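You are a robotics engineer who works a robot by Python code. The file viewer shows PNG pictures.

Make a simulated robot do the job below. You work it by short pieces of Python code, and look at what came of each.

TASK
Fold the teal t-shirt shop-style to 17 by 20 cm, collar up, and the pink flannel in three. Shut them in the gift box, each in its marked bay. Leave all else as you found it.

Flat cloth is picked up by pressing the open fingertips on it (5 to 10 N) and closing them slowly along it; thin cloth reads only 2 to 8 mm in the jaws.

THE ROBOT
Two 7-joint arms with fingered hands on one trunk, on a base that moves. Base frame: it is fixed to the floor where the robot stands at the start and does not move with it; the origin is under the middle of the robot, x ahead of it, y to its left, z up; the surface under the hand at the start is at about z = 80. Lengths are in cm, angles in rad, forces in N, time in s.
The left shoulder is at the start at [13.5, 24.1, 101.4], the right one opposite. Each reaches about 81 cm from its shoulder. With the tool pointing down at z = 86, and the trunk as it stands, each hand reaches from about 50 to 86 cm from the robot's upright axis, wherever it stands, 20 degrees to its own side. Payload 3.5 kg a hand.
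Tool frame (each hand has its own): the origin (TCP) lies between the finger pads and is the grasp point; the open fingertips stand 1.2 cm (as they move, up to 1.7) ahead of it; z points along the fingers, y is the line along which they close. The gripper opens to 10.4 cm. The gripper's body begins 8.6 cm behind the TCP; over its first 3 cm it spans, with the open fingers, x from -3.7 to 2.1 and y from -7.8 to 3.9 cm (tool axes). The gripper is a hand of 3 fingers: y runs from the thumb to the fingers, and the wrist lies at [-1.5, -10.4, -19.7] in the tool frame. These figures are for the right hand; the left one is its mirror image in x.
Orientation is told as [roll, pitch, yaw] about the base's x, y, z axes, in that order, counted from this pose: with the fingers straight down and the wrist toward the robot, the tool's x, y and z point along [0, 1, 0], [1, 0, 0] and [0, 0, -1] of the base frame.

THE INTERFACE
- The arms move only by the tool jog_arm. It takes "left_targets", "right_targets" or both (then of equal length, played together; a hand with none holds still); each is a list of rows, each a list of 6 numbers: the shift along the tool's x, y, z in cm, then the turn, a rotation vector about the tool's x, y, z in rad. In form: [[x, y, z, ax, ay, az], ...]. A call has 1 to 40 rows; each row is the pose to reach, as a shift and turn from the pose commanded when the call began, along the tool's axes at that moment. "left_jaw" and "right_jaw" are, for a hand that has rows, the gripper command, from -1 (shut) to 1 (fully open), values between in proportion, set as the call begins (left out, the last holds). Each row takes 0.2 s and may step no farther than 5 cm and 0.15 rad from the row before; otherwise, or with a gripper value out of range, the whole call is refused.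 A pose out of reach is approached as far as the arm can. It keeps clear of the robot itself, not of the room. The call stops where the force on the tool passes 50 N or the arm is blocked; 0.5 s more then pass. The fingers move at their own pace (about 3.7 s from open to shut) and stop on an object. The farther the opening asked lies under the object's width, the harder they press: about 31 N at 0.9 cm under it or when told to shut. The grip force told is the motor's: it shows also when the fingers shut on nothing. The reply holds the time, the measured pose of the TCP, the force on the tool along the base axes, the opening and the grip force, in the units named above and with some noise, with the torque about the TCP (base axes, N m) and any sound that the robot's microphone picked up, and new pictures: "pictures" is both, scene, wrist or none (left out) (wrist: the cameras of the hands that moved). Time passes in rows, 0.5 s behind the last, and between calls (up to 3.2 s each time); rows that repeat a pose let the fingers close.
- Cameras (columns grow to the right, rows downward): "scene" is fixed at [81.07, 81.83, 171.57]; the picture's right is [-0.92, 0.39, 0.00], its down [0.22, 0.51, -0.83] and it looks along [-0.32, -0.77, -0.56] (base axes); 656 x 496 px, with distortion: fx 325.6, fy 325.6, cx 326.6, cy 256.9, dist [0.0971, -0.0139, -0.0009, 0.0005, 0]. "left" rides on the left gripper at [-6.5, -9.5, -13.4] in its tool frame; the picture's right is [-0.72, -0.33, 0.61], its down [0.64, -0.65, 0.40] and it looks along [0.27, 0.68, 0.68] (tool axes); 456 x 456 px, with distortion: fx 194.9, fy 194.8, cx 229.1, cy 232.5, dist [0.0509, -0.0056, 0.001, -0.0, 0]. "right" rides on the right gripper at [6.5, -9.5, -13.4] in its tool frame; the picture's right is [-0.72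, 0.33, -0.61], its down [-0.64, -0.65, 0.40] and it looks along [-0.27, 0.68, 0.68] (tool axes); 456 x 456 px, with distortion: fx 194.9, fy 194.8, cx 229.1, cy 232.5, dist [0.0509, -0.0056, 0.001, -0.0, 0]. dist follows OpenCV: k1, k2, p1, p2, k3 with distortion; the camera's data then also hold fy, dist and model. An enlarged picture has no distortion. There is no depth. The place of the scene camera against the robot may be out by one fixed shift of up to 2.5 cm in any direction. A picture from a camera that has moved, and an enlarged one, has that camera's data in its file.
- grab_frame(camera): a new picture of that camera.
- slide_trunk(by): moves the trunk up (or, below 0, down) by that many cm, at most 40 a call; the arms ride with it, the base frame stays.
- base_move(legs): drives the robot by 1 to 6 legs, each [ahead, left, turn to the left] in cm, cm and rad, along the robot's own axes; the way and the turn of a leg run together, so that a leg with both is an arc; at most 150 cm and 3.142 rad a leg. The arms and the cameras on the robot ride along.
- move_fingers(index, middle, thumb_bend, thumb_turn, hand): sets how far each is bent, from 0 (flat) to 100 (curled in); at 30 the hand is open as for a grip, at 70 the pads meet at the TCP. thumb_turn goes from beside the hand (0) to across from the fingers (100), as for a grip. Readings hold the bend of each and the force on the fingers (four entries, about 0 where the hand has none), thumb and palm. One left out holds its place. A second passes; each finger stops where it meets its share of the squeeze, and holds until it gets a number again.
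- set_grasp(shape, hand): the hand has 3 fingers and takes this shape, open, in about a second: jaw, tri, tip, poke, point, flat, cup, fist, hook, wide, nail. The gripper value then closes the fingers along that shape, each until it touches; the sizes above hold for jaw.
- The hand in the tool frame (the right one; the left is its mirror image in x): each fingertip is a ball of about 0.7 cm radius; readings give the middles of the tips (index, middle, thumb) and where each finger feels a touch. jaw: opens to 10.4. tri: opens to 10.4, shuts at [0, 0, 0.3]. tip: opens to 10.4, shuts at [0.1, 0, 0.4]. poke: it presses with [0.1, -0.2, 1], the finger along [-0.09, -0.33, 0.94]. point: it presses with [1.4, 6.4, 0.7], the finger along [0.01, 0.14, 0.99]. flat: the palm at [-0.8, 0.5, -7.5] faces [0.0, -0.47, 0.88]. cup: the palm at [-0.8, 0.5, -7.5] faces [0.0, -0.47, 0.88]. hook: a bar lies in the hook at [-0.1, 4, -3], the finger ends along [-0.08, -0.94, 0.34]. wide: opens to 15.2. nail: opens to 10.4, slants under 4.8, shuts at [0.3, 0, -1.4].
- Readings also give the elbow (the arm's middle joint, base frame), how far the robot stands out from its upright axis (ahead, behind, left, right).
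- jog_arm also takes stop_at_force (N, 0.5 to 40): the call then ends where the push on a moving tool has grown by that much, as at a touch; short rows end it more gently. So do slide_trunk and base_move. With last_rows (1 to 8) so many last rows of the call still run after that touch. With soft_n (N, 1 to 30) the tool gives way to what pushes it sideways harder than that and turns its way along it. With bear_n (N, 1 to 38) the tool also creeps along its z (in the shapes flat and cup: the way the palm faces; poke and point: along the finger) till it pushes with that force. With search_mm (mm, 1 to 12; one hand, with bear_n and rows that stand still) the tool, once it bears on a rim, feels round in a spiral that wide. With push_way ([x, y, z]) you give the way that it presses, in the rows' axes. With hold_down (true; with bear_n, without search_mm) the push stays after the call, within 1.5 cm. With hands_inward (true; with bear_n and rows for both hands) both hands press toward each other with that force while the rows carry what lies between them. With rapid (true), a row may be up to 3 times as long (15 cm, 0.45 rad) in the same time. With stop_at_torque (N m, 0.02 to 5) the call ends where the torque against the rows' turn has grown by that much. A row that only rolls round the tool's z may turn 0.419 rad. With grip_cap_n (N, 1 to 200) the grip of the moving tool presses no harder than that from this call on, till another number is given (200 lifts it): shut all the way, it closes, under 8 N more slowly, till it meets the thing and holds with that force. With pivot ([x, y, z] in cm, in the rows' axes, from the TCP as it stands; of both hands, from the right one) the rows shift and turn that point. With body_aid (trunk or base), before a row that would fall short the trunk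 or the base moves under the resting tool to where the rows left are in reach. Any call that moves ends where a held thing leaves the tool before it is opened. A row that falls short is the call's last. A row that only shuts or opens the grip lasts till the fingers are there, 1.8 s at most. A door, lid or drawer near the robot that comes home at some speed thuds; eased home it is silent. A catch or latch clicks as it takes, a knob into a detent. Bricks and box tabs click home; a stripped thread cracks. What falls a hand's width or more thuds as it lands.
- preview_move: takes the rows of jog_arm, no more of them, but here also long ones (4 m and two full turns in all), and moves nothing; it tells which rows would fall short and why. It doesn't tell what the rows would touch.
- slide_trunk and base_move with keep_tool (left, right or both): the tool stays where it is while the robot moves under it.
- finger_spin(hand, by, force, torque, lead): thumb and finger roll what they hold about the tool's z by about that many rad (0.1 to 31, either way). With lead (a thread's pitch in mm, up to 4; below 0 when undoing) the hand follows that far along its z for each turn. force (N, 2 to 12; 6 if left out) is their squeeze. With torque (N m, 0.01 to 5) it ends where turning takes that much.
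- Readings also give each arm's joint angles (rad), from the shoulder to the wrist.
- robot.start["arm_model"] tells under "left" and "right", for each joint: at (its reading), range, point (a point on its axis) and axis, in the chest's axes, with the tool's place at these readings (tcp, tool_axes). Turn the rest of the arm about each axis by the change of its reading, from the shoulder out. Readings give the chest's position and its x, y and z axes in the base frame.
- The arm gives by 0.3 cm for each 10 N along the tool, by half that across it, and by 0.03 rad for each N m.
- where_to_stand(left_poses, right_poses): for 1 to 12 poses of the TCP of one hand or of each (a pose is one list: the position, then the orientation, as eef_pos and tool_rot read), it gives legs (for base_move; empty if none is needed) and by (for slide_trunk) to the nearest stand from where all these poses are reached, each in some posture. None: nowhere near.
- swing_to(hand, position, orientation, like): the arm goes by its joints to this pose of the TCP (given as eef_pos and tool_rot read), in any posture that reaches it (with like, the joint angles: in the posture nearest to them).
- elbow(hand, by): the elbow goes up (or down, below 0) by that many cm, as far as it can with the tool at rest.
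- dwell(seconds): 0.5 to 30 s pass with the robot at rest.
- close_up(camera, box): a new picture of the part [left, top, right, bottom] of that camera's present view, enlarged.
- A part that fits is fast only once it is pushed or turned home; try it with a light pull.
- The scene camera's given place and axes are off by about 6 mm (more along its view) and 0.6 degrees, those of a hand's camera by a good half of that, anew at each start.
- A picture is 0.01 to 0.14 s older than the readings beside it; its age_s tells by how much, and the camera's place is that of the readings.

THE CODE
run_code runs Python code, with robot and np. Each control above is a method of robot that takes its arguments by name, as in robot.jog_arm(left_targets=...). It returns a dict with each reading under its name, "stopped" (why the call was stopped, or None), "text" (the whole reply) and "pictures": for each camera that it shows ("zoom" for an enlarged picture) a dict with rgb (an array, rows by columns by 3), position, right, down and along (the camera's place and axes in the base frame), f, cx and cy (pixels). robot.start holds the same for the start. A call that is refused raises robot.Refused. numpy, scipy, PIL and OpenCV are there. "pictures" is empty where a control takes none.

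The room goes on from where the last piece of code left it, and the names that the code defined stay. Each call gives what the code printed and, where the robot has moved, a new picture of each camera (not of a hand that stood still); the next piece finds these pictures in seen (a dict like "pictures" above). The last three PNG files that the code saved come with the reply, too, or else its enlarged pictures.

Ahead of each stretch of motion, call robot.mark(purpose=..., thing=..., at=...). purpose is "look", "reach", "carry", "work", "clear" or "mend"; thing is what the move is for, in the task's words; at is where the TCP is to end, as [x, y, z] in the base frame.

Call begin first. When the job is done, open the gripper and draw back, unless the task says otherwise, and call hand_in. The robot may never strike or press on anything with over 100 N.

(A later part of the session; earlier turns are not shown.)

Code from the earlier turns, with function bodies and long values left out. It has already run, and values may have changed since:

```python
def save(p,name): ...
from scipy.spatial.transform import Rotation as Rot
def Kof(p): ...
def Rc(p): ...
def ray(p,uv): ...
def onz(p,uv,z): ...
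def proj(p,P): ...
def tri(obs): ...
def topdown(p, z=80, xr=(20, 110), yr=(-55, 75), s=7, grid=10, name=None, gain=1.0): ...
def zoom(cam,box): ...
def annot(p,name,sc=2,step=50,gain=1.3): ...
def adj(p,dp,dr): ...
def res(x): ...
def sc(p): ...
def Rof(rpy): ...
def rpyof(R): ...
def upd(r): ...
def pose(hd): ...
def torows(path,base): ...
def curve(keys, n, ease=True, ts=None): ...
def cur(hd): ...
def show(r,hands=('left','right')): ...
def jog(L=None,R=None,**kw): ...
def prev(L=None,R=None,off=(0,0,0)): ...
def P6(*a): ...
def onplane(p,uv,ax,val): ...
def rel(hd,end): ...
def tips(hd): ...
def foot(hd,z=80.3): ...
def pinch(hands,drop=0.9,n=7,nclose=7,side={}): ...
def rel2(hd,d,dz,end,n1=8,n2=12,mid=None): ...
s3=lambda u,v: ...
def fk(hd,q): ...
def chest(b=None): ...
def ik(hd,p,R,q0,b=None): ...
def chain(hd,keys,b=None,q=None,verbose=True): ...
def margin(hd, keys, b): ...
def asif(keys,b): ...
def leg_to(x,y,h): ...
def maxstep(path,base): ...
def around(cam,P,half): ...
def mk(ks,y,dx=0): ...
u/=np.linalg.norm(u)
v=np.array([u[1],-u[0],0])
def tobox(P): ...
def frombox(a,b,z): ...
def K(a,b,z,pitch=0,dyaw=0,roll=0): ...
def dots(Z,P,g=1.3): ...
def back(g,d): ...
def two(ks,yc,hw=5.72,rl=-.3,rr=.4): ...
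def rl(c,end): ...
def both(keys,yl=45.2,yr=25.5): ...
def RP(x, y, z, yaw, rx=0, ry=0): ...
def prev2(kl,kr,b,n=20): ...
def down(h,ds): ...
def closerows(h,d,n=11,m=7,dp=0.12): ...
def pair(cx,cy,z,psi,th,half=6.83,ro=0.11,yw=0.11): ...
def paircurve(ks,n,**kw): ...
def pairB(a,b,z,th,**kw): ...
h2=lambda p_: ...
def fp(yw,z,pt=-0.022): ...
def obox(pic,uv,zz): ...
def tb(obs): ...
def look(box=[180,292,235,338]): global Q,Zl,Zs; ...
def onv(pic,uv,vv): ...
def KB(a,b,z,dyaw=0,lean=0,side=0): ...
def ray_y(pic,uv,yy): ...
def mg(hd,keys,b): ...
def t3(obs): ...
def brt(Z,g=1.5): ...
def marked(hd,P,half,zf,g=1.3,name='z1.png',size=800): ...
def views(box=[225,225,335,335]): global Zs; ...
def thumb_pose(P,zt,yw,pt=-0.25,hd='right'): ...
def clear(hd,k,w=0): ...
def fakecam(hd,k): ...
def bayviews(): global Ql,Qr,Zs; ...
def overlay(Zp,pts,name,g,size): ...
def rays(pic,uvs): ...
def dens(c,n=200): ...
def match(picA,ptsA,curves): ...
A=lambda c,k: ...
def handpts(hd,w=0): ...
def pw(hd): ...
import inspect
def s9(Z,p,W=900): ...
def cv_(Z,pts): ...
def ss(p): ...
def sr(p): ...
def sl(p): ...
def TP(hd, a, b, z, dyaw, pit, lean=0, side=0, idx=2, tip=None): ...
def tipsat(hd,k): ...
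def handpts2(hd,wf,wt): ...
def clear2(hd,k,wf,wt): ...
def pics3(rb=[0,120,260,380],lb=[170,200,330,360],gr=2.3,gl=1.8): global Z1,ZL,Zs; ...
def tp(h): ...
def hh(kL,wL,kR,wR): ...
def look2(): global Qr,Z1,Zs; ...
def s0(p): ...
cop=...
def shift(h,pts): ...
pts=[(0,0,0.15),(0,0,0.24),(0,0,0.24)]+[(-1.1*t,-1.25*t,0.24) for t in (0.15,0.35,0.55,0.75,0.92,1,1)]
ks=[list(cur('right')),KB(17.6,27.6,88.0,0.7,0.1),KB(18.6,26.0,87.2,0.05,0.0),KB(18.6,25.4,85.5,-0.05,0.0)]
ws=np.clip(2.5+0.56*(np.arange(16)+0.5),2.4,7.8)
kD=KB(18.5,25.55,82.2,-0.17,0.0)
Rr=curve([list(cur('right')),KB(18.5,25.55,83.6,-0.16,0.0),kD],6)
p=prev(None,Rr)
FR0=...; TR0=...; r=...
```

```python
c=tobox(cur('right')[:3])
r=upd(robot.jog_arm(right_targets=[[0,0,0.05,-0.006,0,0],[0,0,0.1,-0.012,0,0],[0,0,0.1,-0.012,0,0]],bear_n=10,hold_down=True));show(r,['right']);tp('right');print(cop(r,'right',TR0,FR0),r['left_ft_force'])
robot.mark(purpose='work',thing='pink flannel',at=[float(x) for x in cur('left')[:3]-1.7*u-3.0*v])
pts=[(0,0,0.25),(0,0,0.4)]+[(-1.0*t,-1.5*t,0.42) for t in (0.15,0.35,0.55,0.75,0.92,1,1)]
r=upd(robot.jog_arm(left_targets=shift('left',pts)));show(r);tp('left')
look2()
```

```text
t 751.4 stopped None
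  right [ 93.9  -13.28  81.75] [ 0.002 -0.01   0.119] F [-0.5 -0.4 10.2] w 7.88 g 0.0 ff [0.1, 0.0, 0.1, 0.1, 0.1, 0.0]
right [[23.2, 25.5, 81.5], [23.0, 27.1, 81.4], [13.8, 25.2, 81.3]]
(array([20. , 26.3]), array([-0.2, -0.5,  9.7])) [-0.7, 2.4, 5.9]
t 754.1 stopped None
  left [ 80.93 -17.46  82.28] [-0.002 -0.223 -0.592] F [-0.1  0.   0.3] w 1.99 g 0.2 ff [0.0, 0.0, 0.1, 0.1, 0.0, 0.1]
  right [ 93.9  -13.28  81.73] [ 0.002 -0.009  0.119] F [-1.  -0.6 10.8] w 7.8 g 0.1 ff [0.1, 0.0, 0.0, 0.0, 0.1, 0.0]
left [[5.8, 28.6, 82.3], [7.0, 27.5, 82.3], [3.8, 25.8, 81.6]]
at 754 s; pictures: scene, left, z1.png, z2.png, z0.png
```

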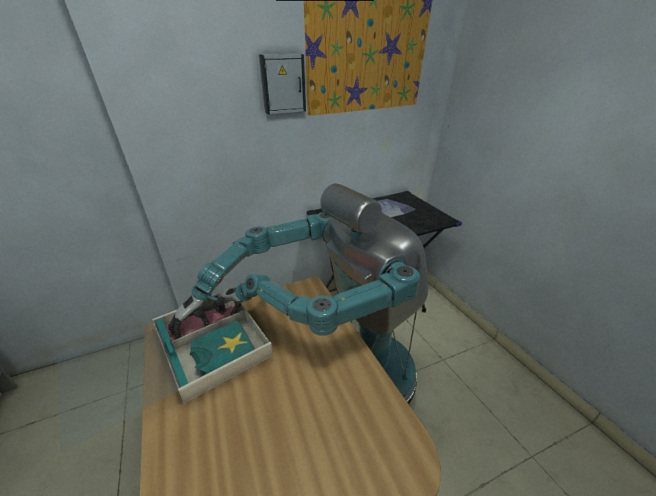

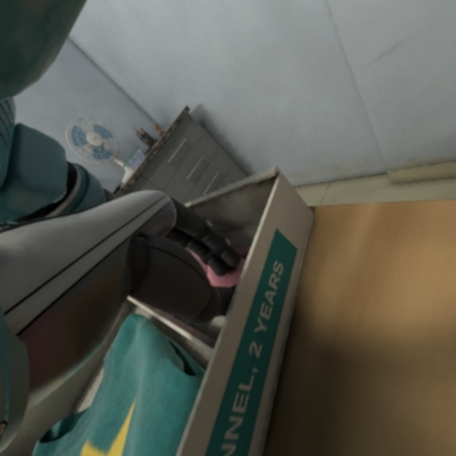

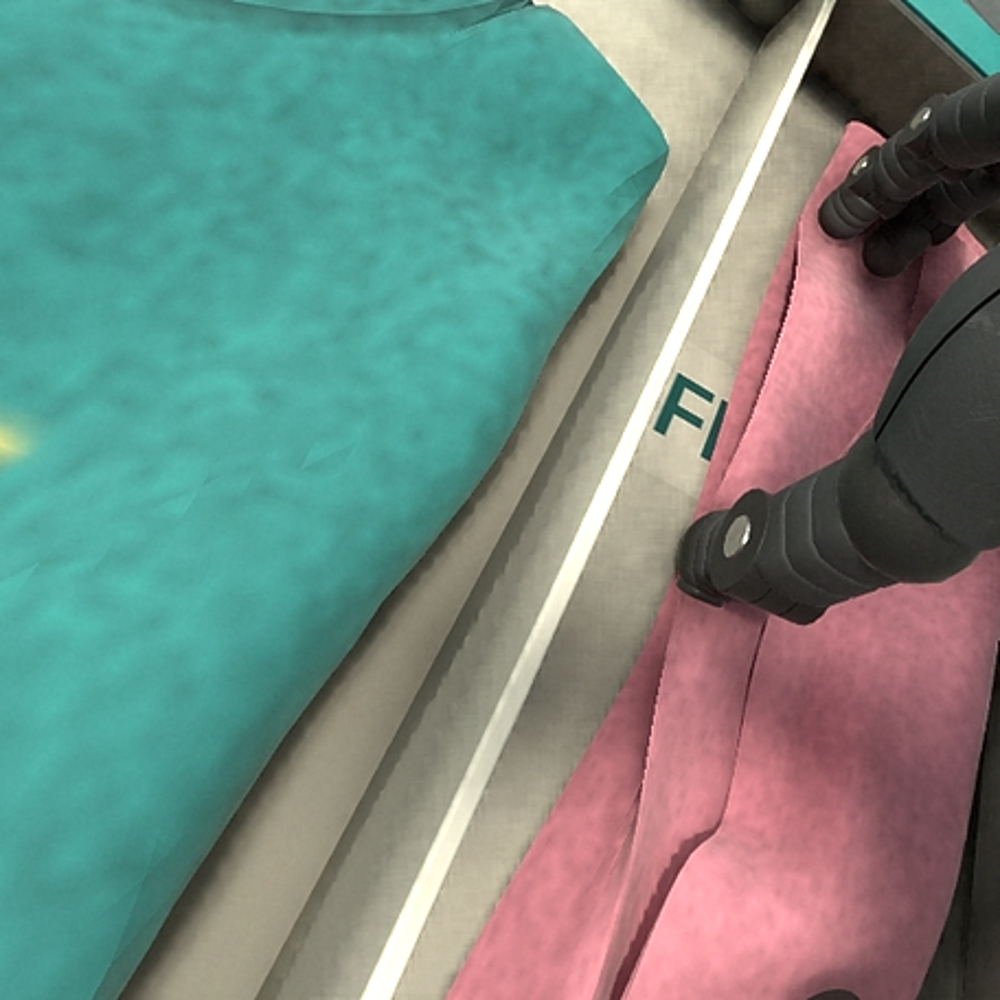

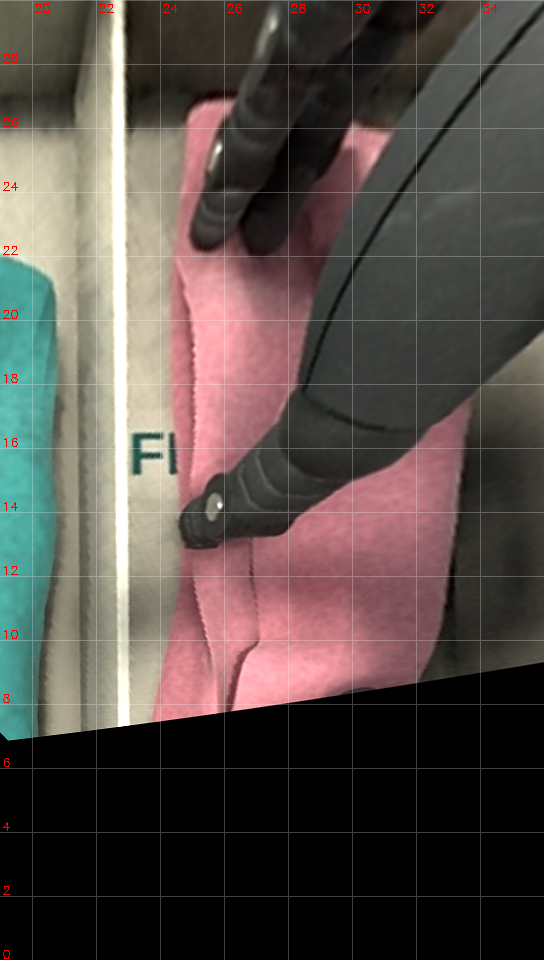

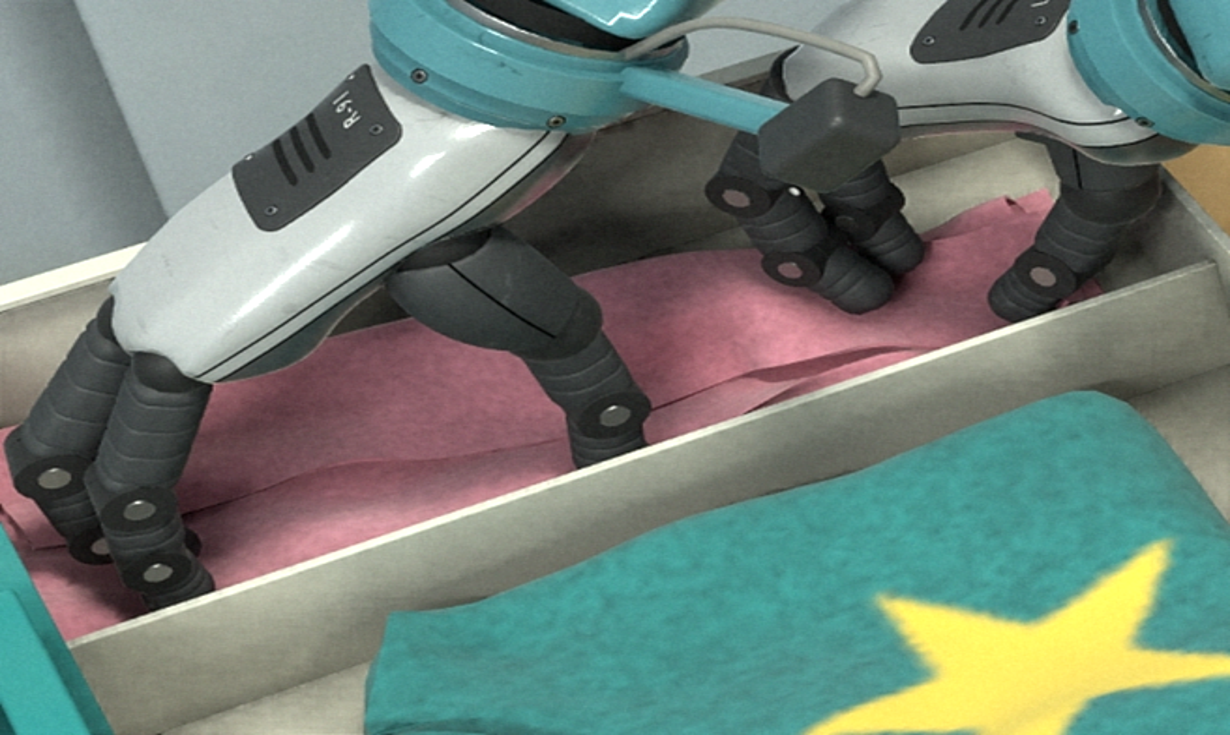

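```python
th=tobox(tips('left')[2])
kC=TP('left',3.05,24.25,th[2],-0.8,-0.14); print(clear2('left',kC,1.9,1.9),tipsat('left',kC),hh(kC,1.9,cur('right'),7.8))
# keep the commanded height: rows are shifts from the commanded pose, so build them relative to the measured start
def relrows(h,poses):
    p0=cur(h)[:3];R0=Rof(cur(h)[3:])
    return [list(R0.T@(p-p0))+list(Rot.from_matrix(R0.T@Q).as_rotvec()) for p,Q in poses]
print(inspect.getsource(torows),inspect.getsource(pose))
Ll=curve([list(cur('left')),kC],8)
if clear2('left',kC,1.9,1.9)[0][1]>=0.2:
    robot.mark(purpose='work',thing='pink flannel',at=[float(x) for x in kC[:3]])
    r=upd(robot.jog_arm(left_targets=relrows('left',Ll+[Ll[-1]])));show(r);tp('left')
    look2()
```

```text
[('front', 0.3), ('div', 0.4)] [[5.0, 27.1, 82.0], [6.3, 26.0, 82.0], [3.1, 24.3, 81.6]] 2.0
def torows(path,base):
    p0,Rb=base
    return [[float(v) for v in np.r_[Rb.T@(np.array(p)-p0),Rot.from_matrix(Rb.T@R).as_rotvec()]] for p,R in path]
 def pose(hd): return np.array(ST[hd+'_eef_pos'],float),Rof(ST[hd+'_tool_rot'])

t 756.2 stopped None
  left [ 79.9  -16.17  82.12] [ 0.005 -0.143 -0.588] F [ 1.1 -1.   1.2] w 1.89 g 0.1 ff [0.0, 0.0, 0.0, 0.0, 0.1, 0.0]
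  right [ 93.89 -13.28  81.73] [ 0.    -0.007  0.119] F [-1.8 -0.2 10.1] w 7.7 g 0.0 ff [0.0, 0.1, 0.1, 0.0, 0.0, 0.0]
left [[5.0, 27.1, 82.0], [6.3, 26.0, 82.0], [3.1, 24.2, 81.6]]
at 756 s; pictures: scene, left, z1.png, z2.png, z0.png
```

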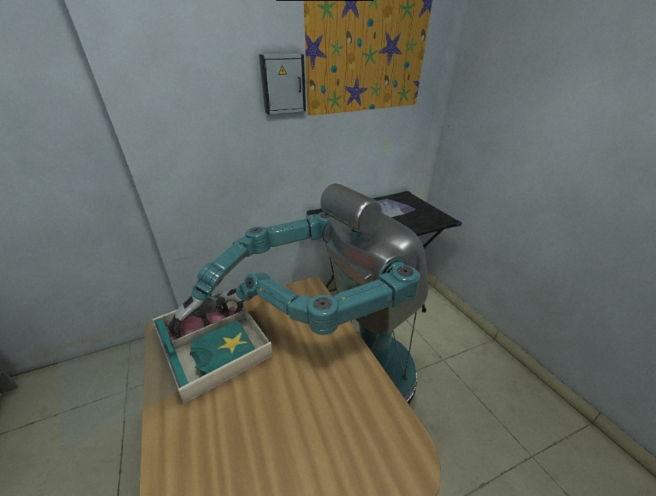

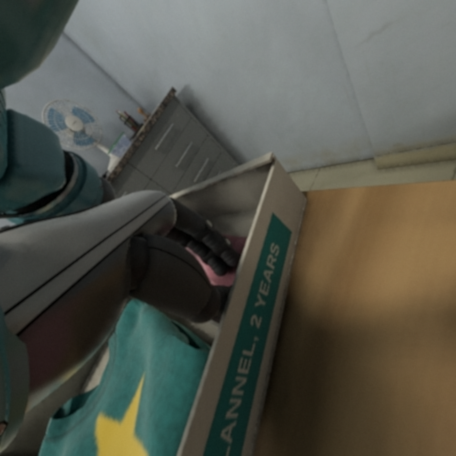

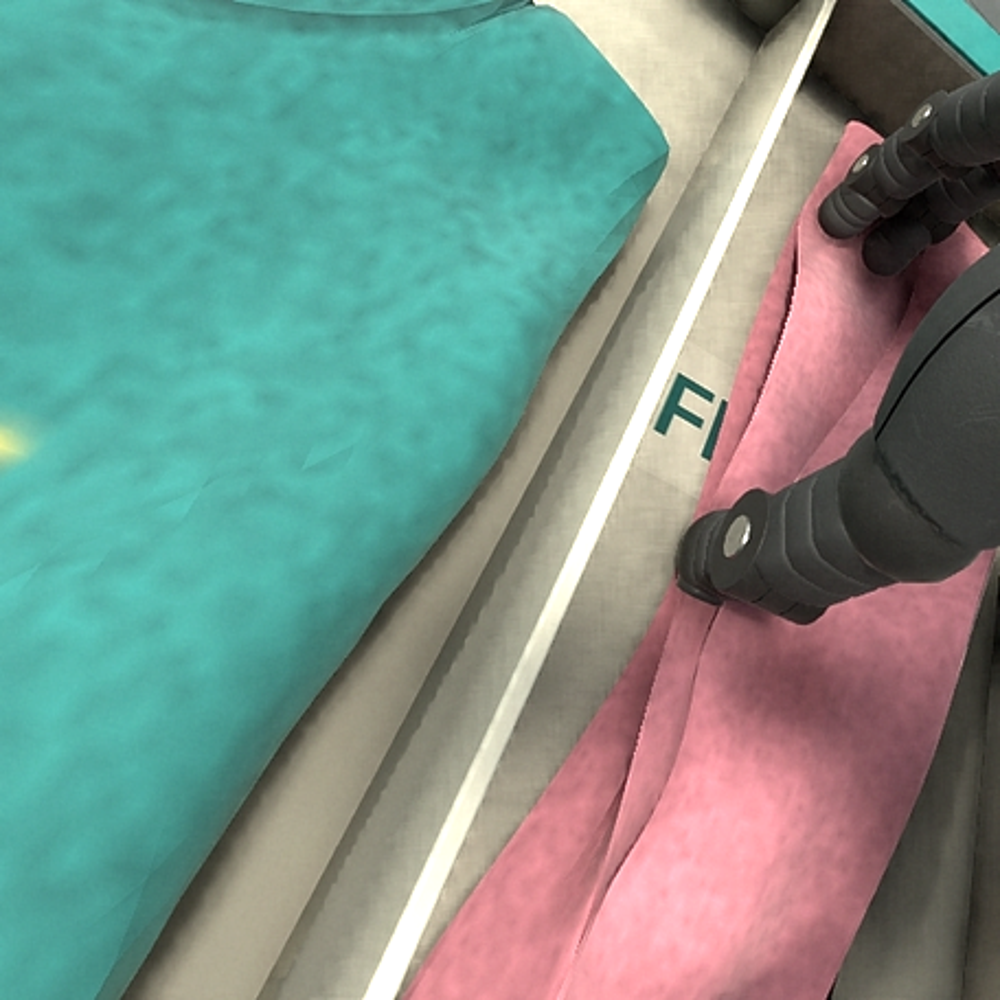

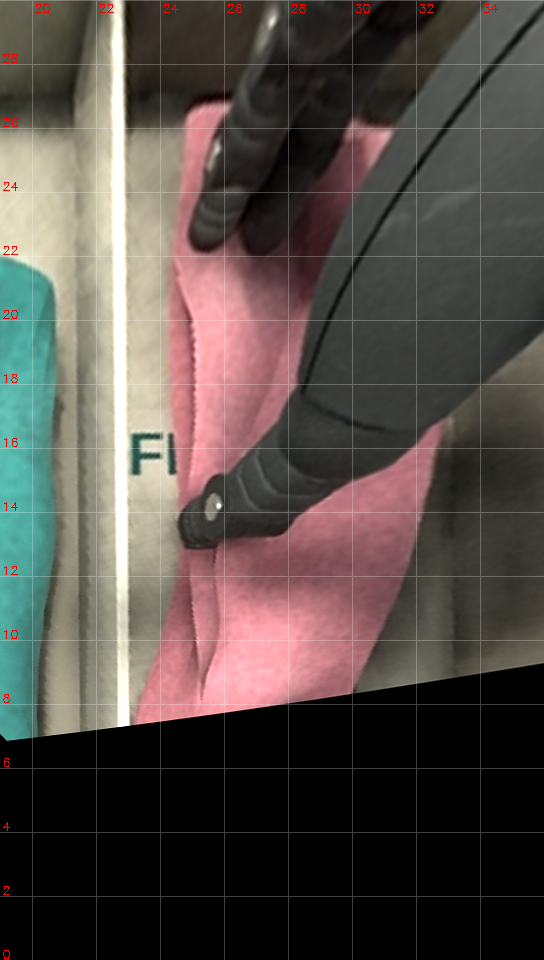

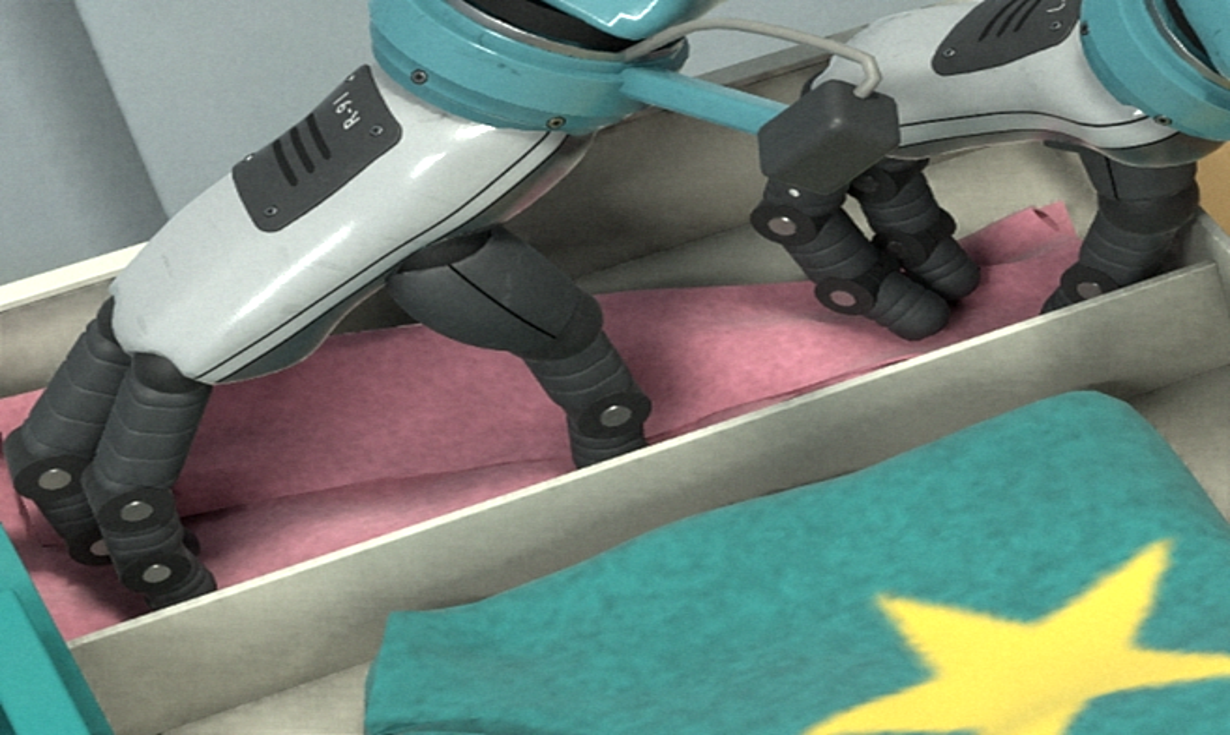

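```python
th=tobox(tips('right')[2]); print(th)
tR=[0,-4.66,0.29]
def PV(dy,pit,side=0): return TP('right',th[0],th[1],th[2],dy,pit,0,side,tip=tR)
ks=[list(cur('right')),PV(-0.12,-0.17),PV(-0.3,-0.2),PV(-0.47,-0.17),PV(-0.48,-0.045)]
Rr=curve(ks,16)
print([clear2('right',k,7.8,7.8)[0] for k in Rr],[hh(cur('left'),1.9,k,7.8) for k in Rr],tipsat('right',ks[-1]))
p=prev(None,Rr)
```

```text
[13.845 25.17  81.367]
[('bar', 0.8), ('bar', 0.9), ('bar', 1.1), ('bar', 1.2), ('bar', 1.3), ('bar', 1.4), ('bar', 1.5), ('bar', 1.6), ('bar', 1.7), ('bar', 1.8), ('rail', 1.9), ('rail', 1.7), ('rail', 1.6), ('rail', 1.5), ('rail', 1.4), ('rail', 1.4)] [1.7, 1.2, 0.8, 0.5, 0.3, 0.4, 0.6, 0.7, 0.5, 0.3, 0.3, 0.4, 0.4, 0.7, 1.0, 1.4] [[22.3, 28.9, 81.8], [21.5, 30.4, 81.7], [13.8, 25.1, 81.3]]
every row is in reach
right fingertips at the last pose, as now bent (base frame): [[98.2, -15.8, 81.1], [97.8, -17.4, 81.0], [89.1, -13.9, 80.7]]
at 756 s; pictures: scene
```

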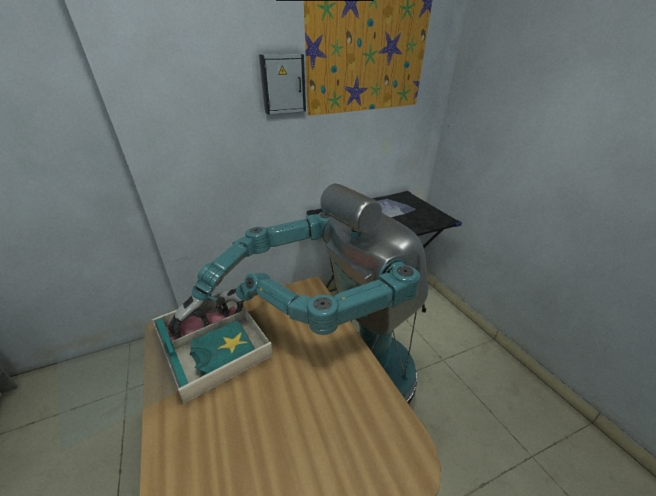

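```python
robot.mark(purpose='work',thing='pink flannel',at=[float(x) for x in cur('left')[:3]])
r=upd(robot.jog_arm(left_targets=down('left',[0.2,0.35,0.4,0.4]),bear_n=7,hold_down=True,push_way=pw('left')));show(r,['left']);tp('left')
def PV(dy,pit,dz=0,a_=14.3,b_=25.1): return TP('right',a_,b_,81.37+dz,dy,pit,0,0,tip=tR)
ks=[list(cur('right')),PV(-0.1,-0.01,2.0,13.9),PV(-0.3,-0.02,2.9),PV(-0.48,-0.036,2.0),PV(-0.49,-0.036,0.85)]
Rr=curve(ks,13)
print([clear2('right',k,7.8,7.8)[0] for k in Rr],[hh(cur('left'),1.9,k,7.8) for k in Rr],tipsat('right',ks[-1]))
p=prev(None,Rr)
if 'every row' in p['text'] and min(hh(cur('left'),1.9,k,7.8) for k in Rr)>=0.9 and min(clear2('right',k,7.8,7.8)[0][1] for k in Rr)>=0.4:
    robot.mark(purpose='reach',thing='pink flannel',at=[float(x) for x in ks[-1][:3]])
    r=jog(None,Rr+[Rr[-1]]); tp('right'); TR0=np.array(r['right_ft_torque']); FR0=np.array(r['right_ft_force'])
    look2()
```

```text
t 757.5 stopped None
  left [ 79.93 -16.18  82.06] [ 0.005 -0.143 -0.588] F [-0.4 -0.5  8.3] w 1.85 g 0.1 ff [0.1, 0.0, 0.0, 0.0, 0.0, 0.0]
left [[5.0, 27.1, 81.9], [6.3, 26.0, 81.9], [3.1, 24.2, 81.5]]
[('bar', 0.7), ('bar', 0.7), ('bar', 0.7), ('bar', 0.7), ('bar', 0.6), ('bar', 0.6), ('bar', 0.7), ('bar', 0.8), ('bar', 1.0), ('bar', 1.1), ('bar', 1.2), ('bar', 1.2), ('bar', 1.2)] [2.3, 2.4, 2.3, 2.3, 2.4, 2.5, 2.6, 2.5, 2.3, 2.2, 2.3, 2.4, 2.2] [[22.7, 28.9, 82.5], [22.1, 30.5, 82.5], [14.2, 25.1, 82.2]]
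every row is in reach
right fingertips at the last pose, as now bent (base frame): [[98.7, -15.7, 81.7], [98.4, -17.4, 81.7], [89.6, -13.8, 81.5]]
t 761.2 stopped None
  right [ 94.1  -15.07  82.  ] [-0.002 -0.026 -0.278] F [-0.2  0.2  0.1] w 7.77 g 0.1 ff [0.1, 0.0, 0.0, 0.0, 0.1, 0.1]
right [[22.7, 29.0, 81.7], [22.0, 30.5, 81.7], [14.4, 25.3, 81.6]]
at 761 s; pictures: scene, right, z1.png, z2.png, z0.png
```

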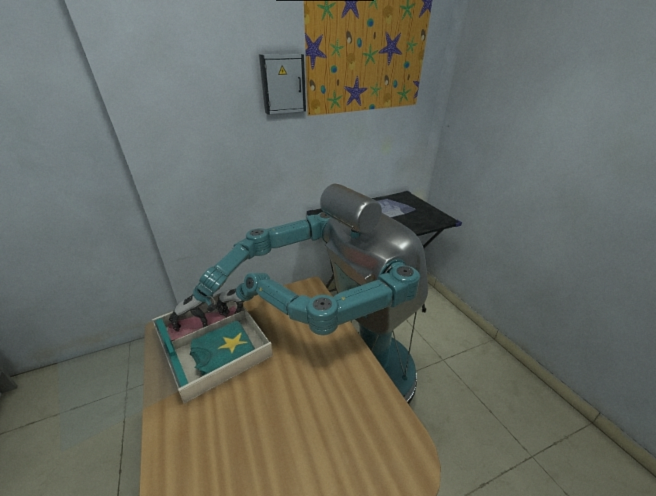

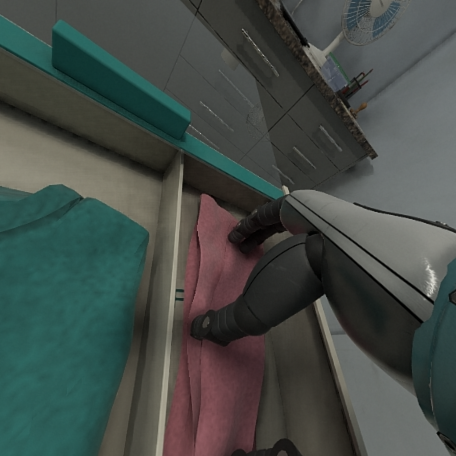

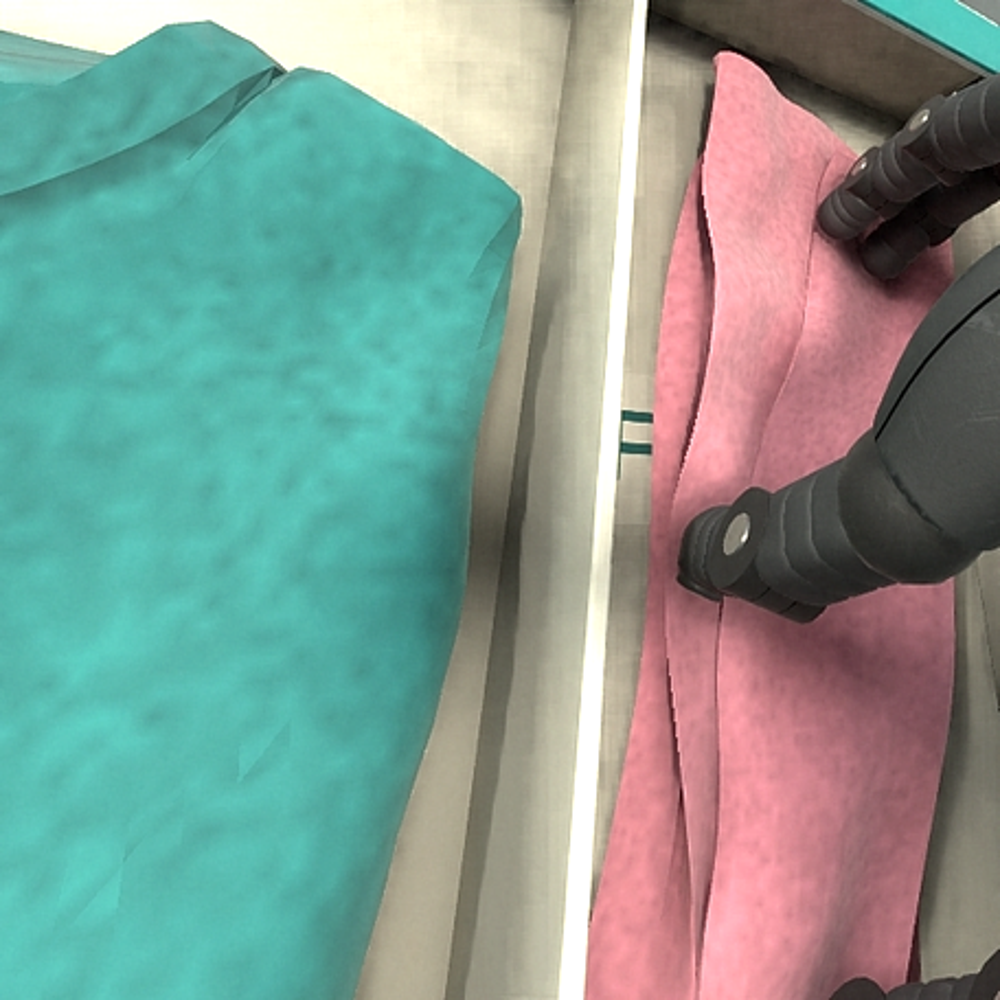

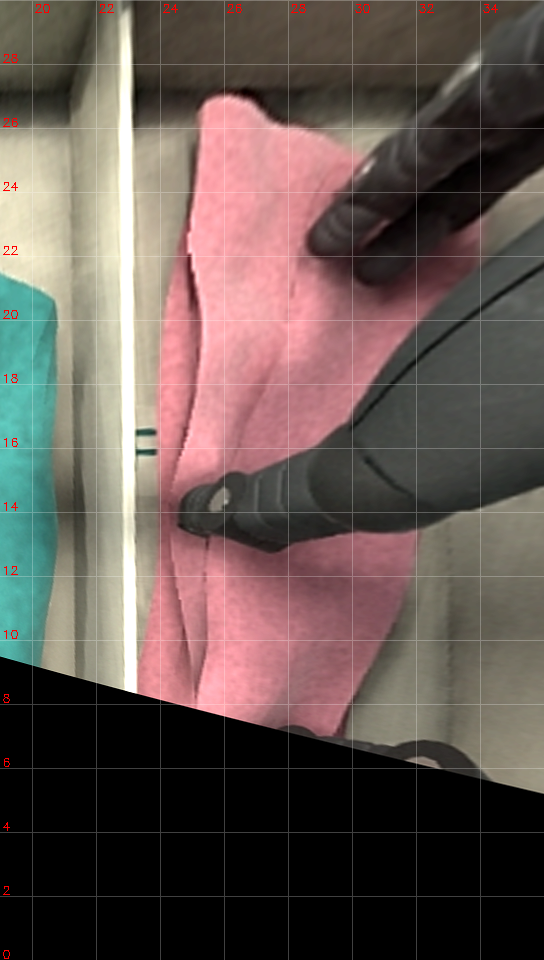

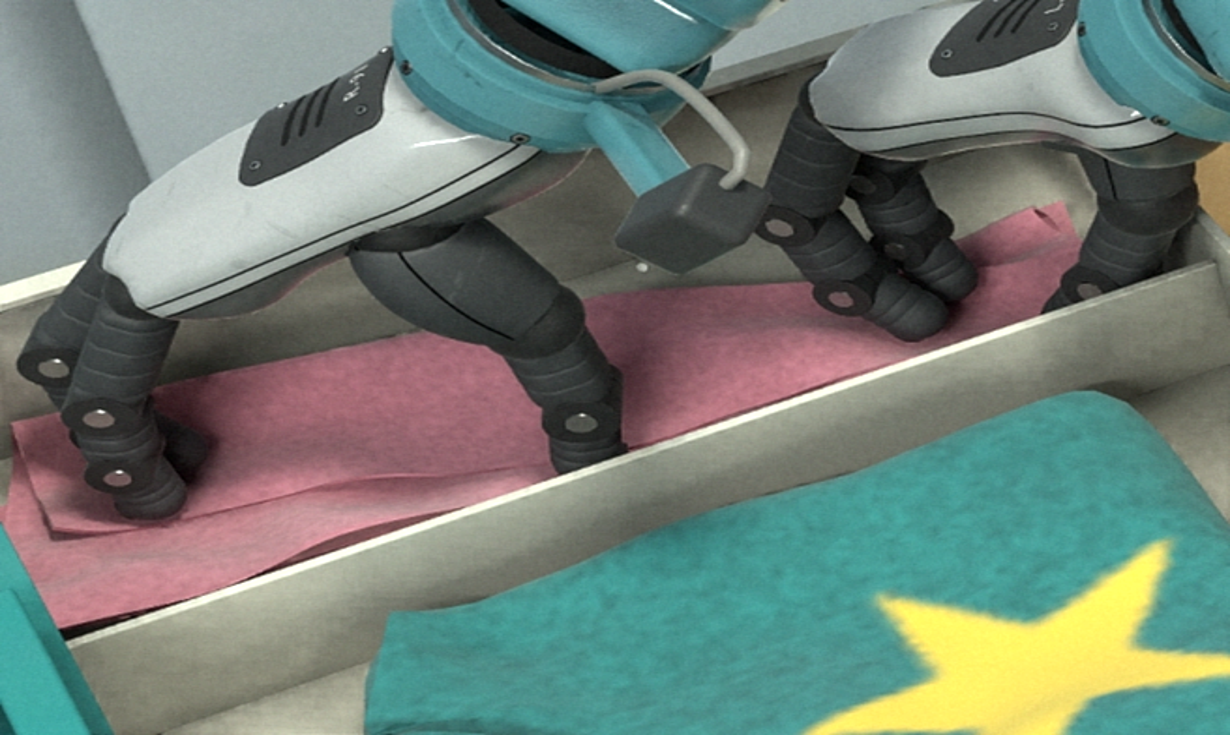

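```python
robot.mark(purpose='work',thing='pink flannel',at=[float(x) for x in frombox(19,25.6,81.8)])
r=upd(robot.jog_arm(right_targets=[[0,0,0.2,-0.004,0,0],[0,0,0.4,-0.008,0,0],[0,0,0.45,-0.008,0,0],[0,0,0.45,-0.008,0,0],[0,0,0.45,-0.008,0,0]],bear_n=7));show(r);print(np.round([tobox(t) for t in tips('right')],2));print(cop(r,'right',TR0,FR0),r.get('right_touch'))
```

```text
t 762.5 stopped None
  left [ 79.91 -16.2   82.05] [ 0.005 -0.143 -0.588] F [1.  0.6 6.6] w 1.93 g 0.0 ff [0.1, 0.0, 0.2, 0.1, 0.1, 0.1]
  right [ 94.15 -15.03  81.82] [ 0.    -0.03  -0.278] F [0.3 0.1 8.6] w 7.73 g 0.0 ff [0.0, 0.0, 0.0, 0.0, 0.1, 0.0]
[[22.8  28.93 81.57]
 [22.02 30.49 81.54]
 [14.18 25.18 81.42]]
(array([14.3, 26. ]), array([ 0.5, -0.1,  8.5])) None
at 762 s; pictures: scene
```

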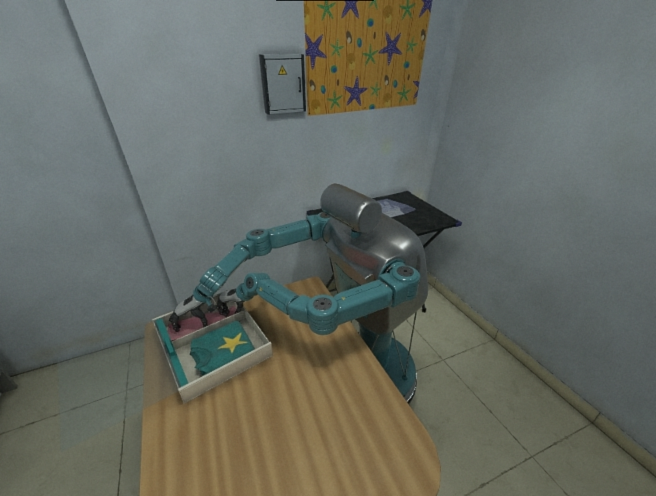

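```python
def swing(h,piv,ang,n,dshift=(0,0,0)):
    p0,R0=pose(h); out=[]
    for i in range(1,n+1):
        t=i/n; t=0.5*t+0.5*(3*t*t-2*t**3); Q=Rot.from_euler('z',ang*t).as_matrix()
        out.append((piv+Q@(p0-piv)+t*np.array(dshift),Q@R0))
    return out
Rr=swing('right',tips('right')[2],0.21,8)
print([clear2('right',k,7.8,7.8)[0] for k in Rr])
r=jog(None,Rr+[Rr[-1]]); print(np.round([tobox(t) for t in tips('right')],2));print(cop(r,'right',TR0,FR0)); look2()
```

```text
[('bar', 1.2), ('bar', 1.1), ('bar', 1.0), ('bar', 0.9), ('bar', 0.8), ('bar', 0.8), ('bar', 0.7), ('bar', 0.7)]
t 764.5 stopped None
  right [ 94.23 -13.98  81.83] [ 0.002 -0.033 -0.072] F [-2.3 -0.1  6.8] w 6.26 g 1.2 ff [0.0, 0.0, 0.1, 0.0, 0.1, 0.1]
[[22.5  26.81 81.57]
 [22.12 28.48 81.62]
 [14.72 25.27 81.36]]
(array([15.3, 24.8]), array([-2.1, -0.3,  6.7]))
at 765 s; pictures: scene, right, z1.png, z2.png, z0.png
```

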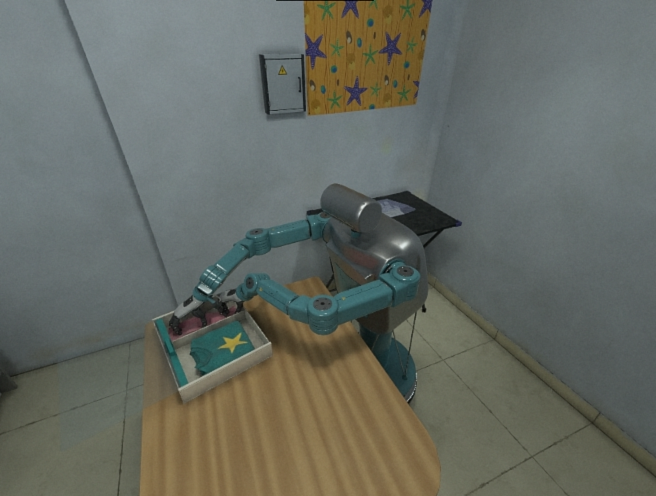

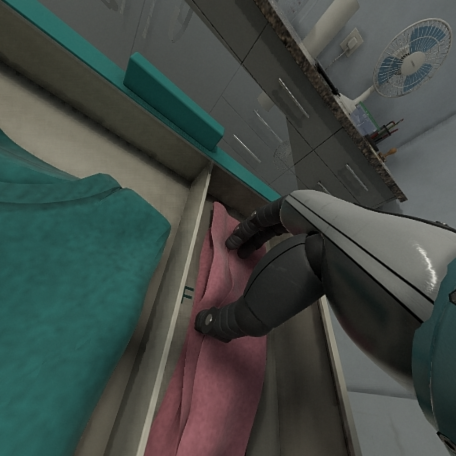

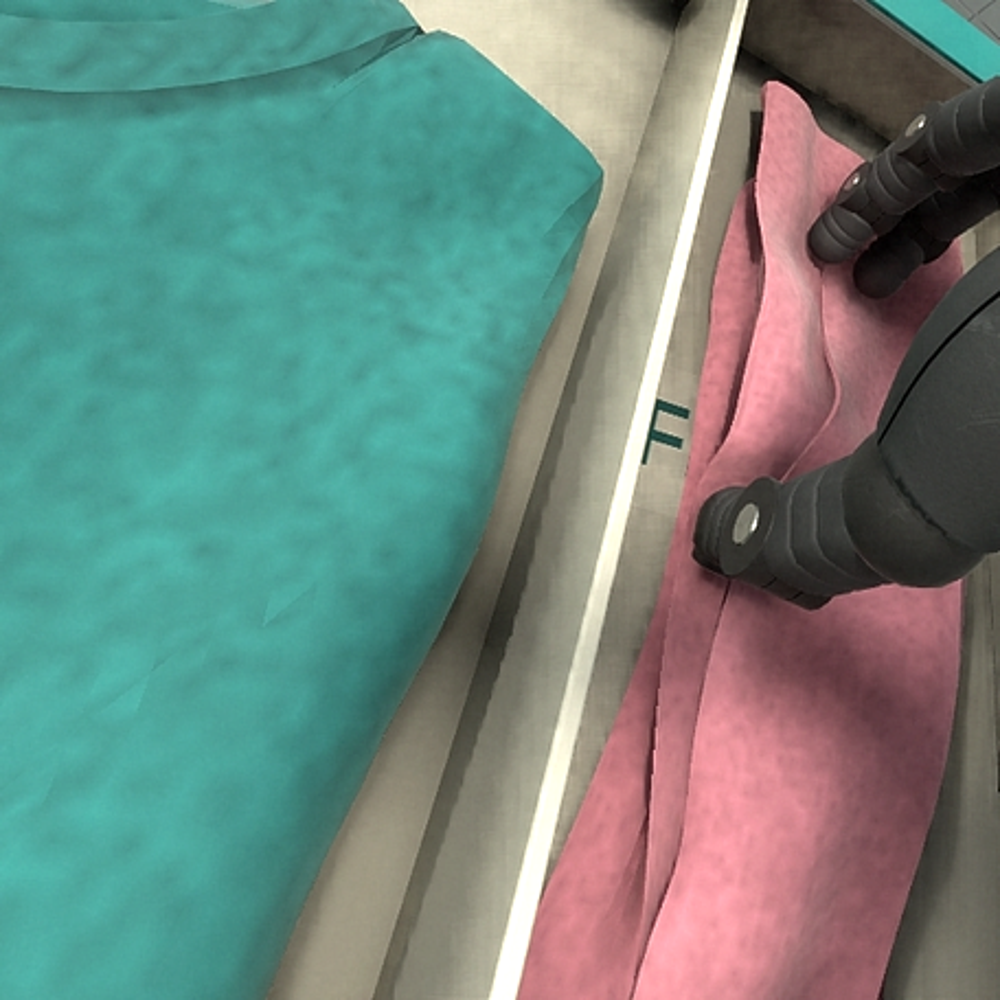

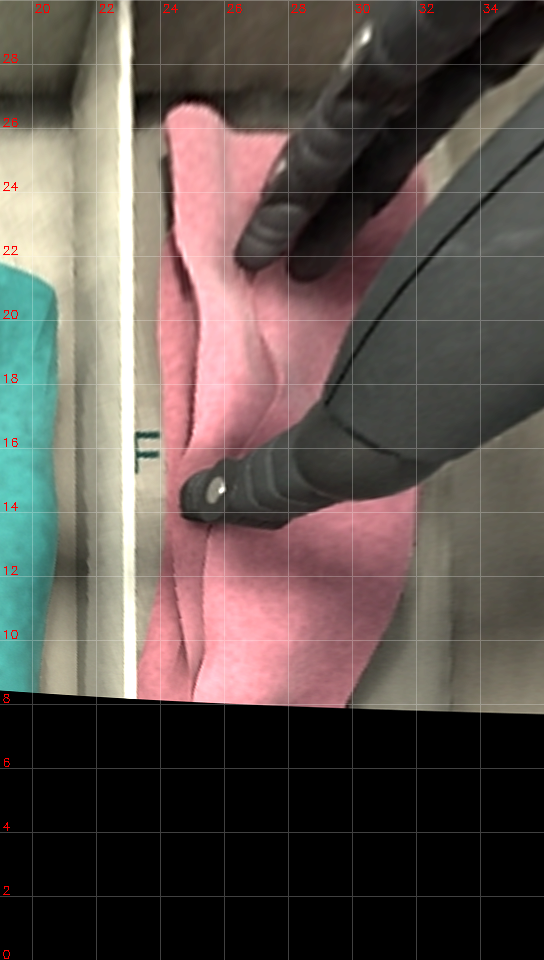

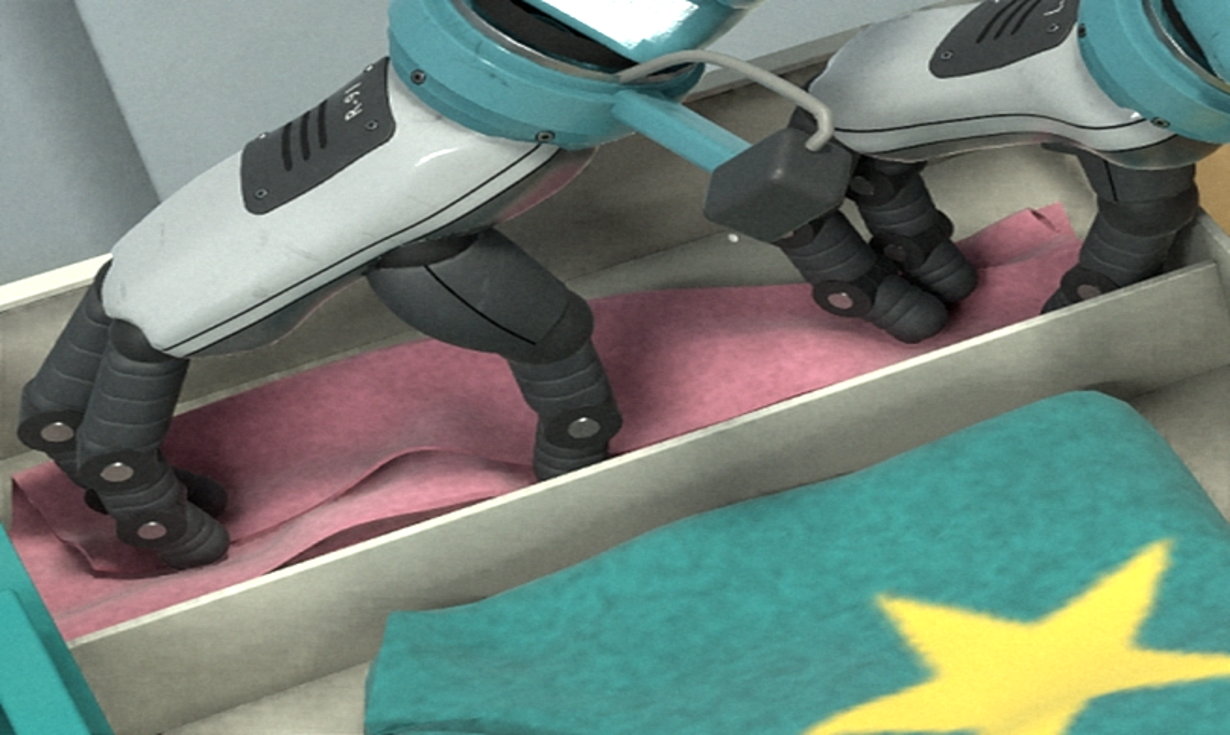

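```python
c=tobox(cur('right')[:3]); print(c,cur('right')[3:])
kE=TP('right',13.95,25.15,81.37,-0.09,-0.033,0,-0.1,tip=[0,-4.7,0.29])
print(np.round([tobox(np.array(kE[:3])+Rof(kE[3:])@np.array(t)) for t in ([0.58,4.65,0.38],[-1.11,4.65,0.4])],2),clear2('right',kE,7.9,7.9),hh(cur('left'),1.9,kE,7.9))
Rr=curve([list(cur('right')),kE],9)
p=prev(None,Rr)
if 'every row' in p['text'] and clear2('right',kE,7.9,7.9)[0][1]>=0.35:
    robot.mark(purpose='work',thing='pink flannel',at=[float(x) for x in kE[:3]])
    r=jog(None,Rr+[Rr[-1]]*2,right_jaw=0.53,bear_n=6); print(np.round([tobox(t) for t in tips('right')],2));print(cop(r,'right',TR0,FR0)); look2()
```

```text
[18.75  26.348 81.83 ] [ 0.002 -0.033 -0.072]
[[23.31 25.39 81.61]
 [23.16 27.07 81.76]] [('bar', 0.7), ('div', 1.9)] 1.9
every row is in reach
right fingertips at the last pose, as now bent (base frame): [[97.6, -12.3, 81.1], [97.9, -13.9, 81.2], [89.9, -13.9, 80.9]]
t 767.4 stopped None
  right [ 93.99 -13.17  81.9 ] [-0.108 -0.04   0.126] F [1.6 1.5 6.2] w 8.08 g 0.1 ff [0.0, 0.1, 0.0, 0.0, 0.0, 0.1]
[[23.38 25.32 81.59]
 [23.27 27.07 81.79]
 [13.89 25.14 81.48]]
(array([12.2, 25.2]), array([1.8, 1.3, 6.1]))
at 767 s; pictures: scene, right, z1.png, z2.png, z0.png
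```

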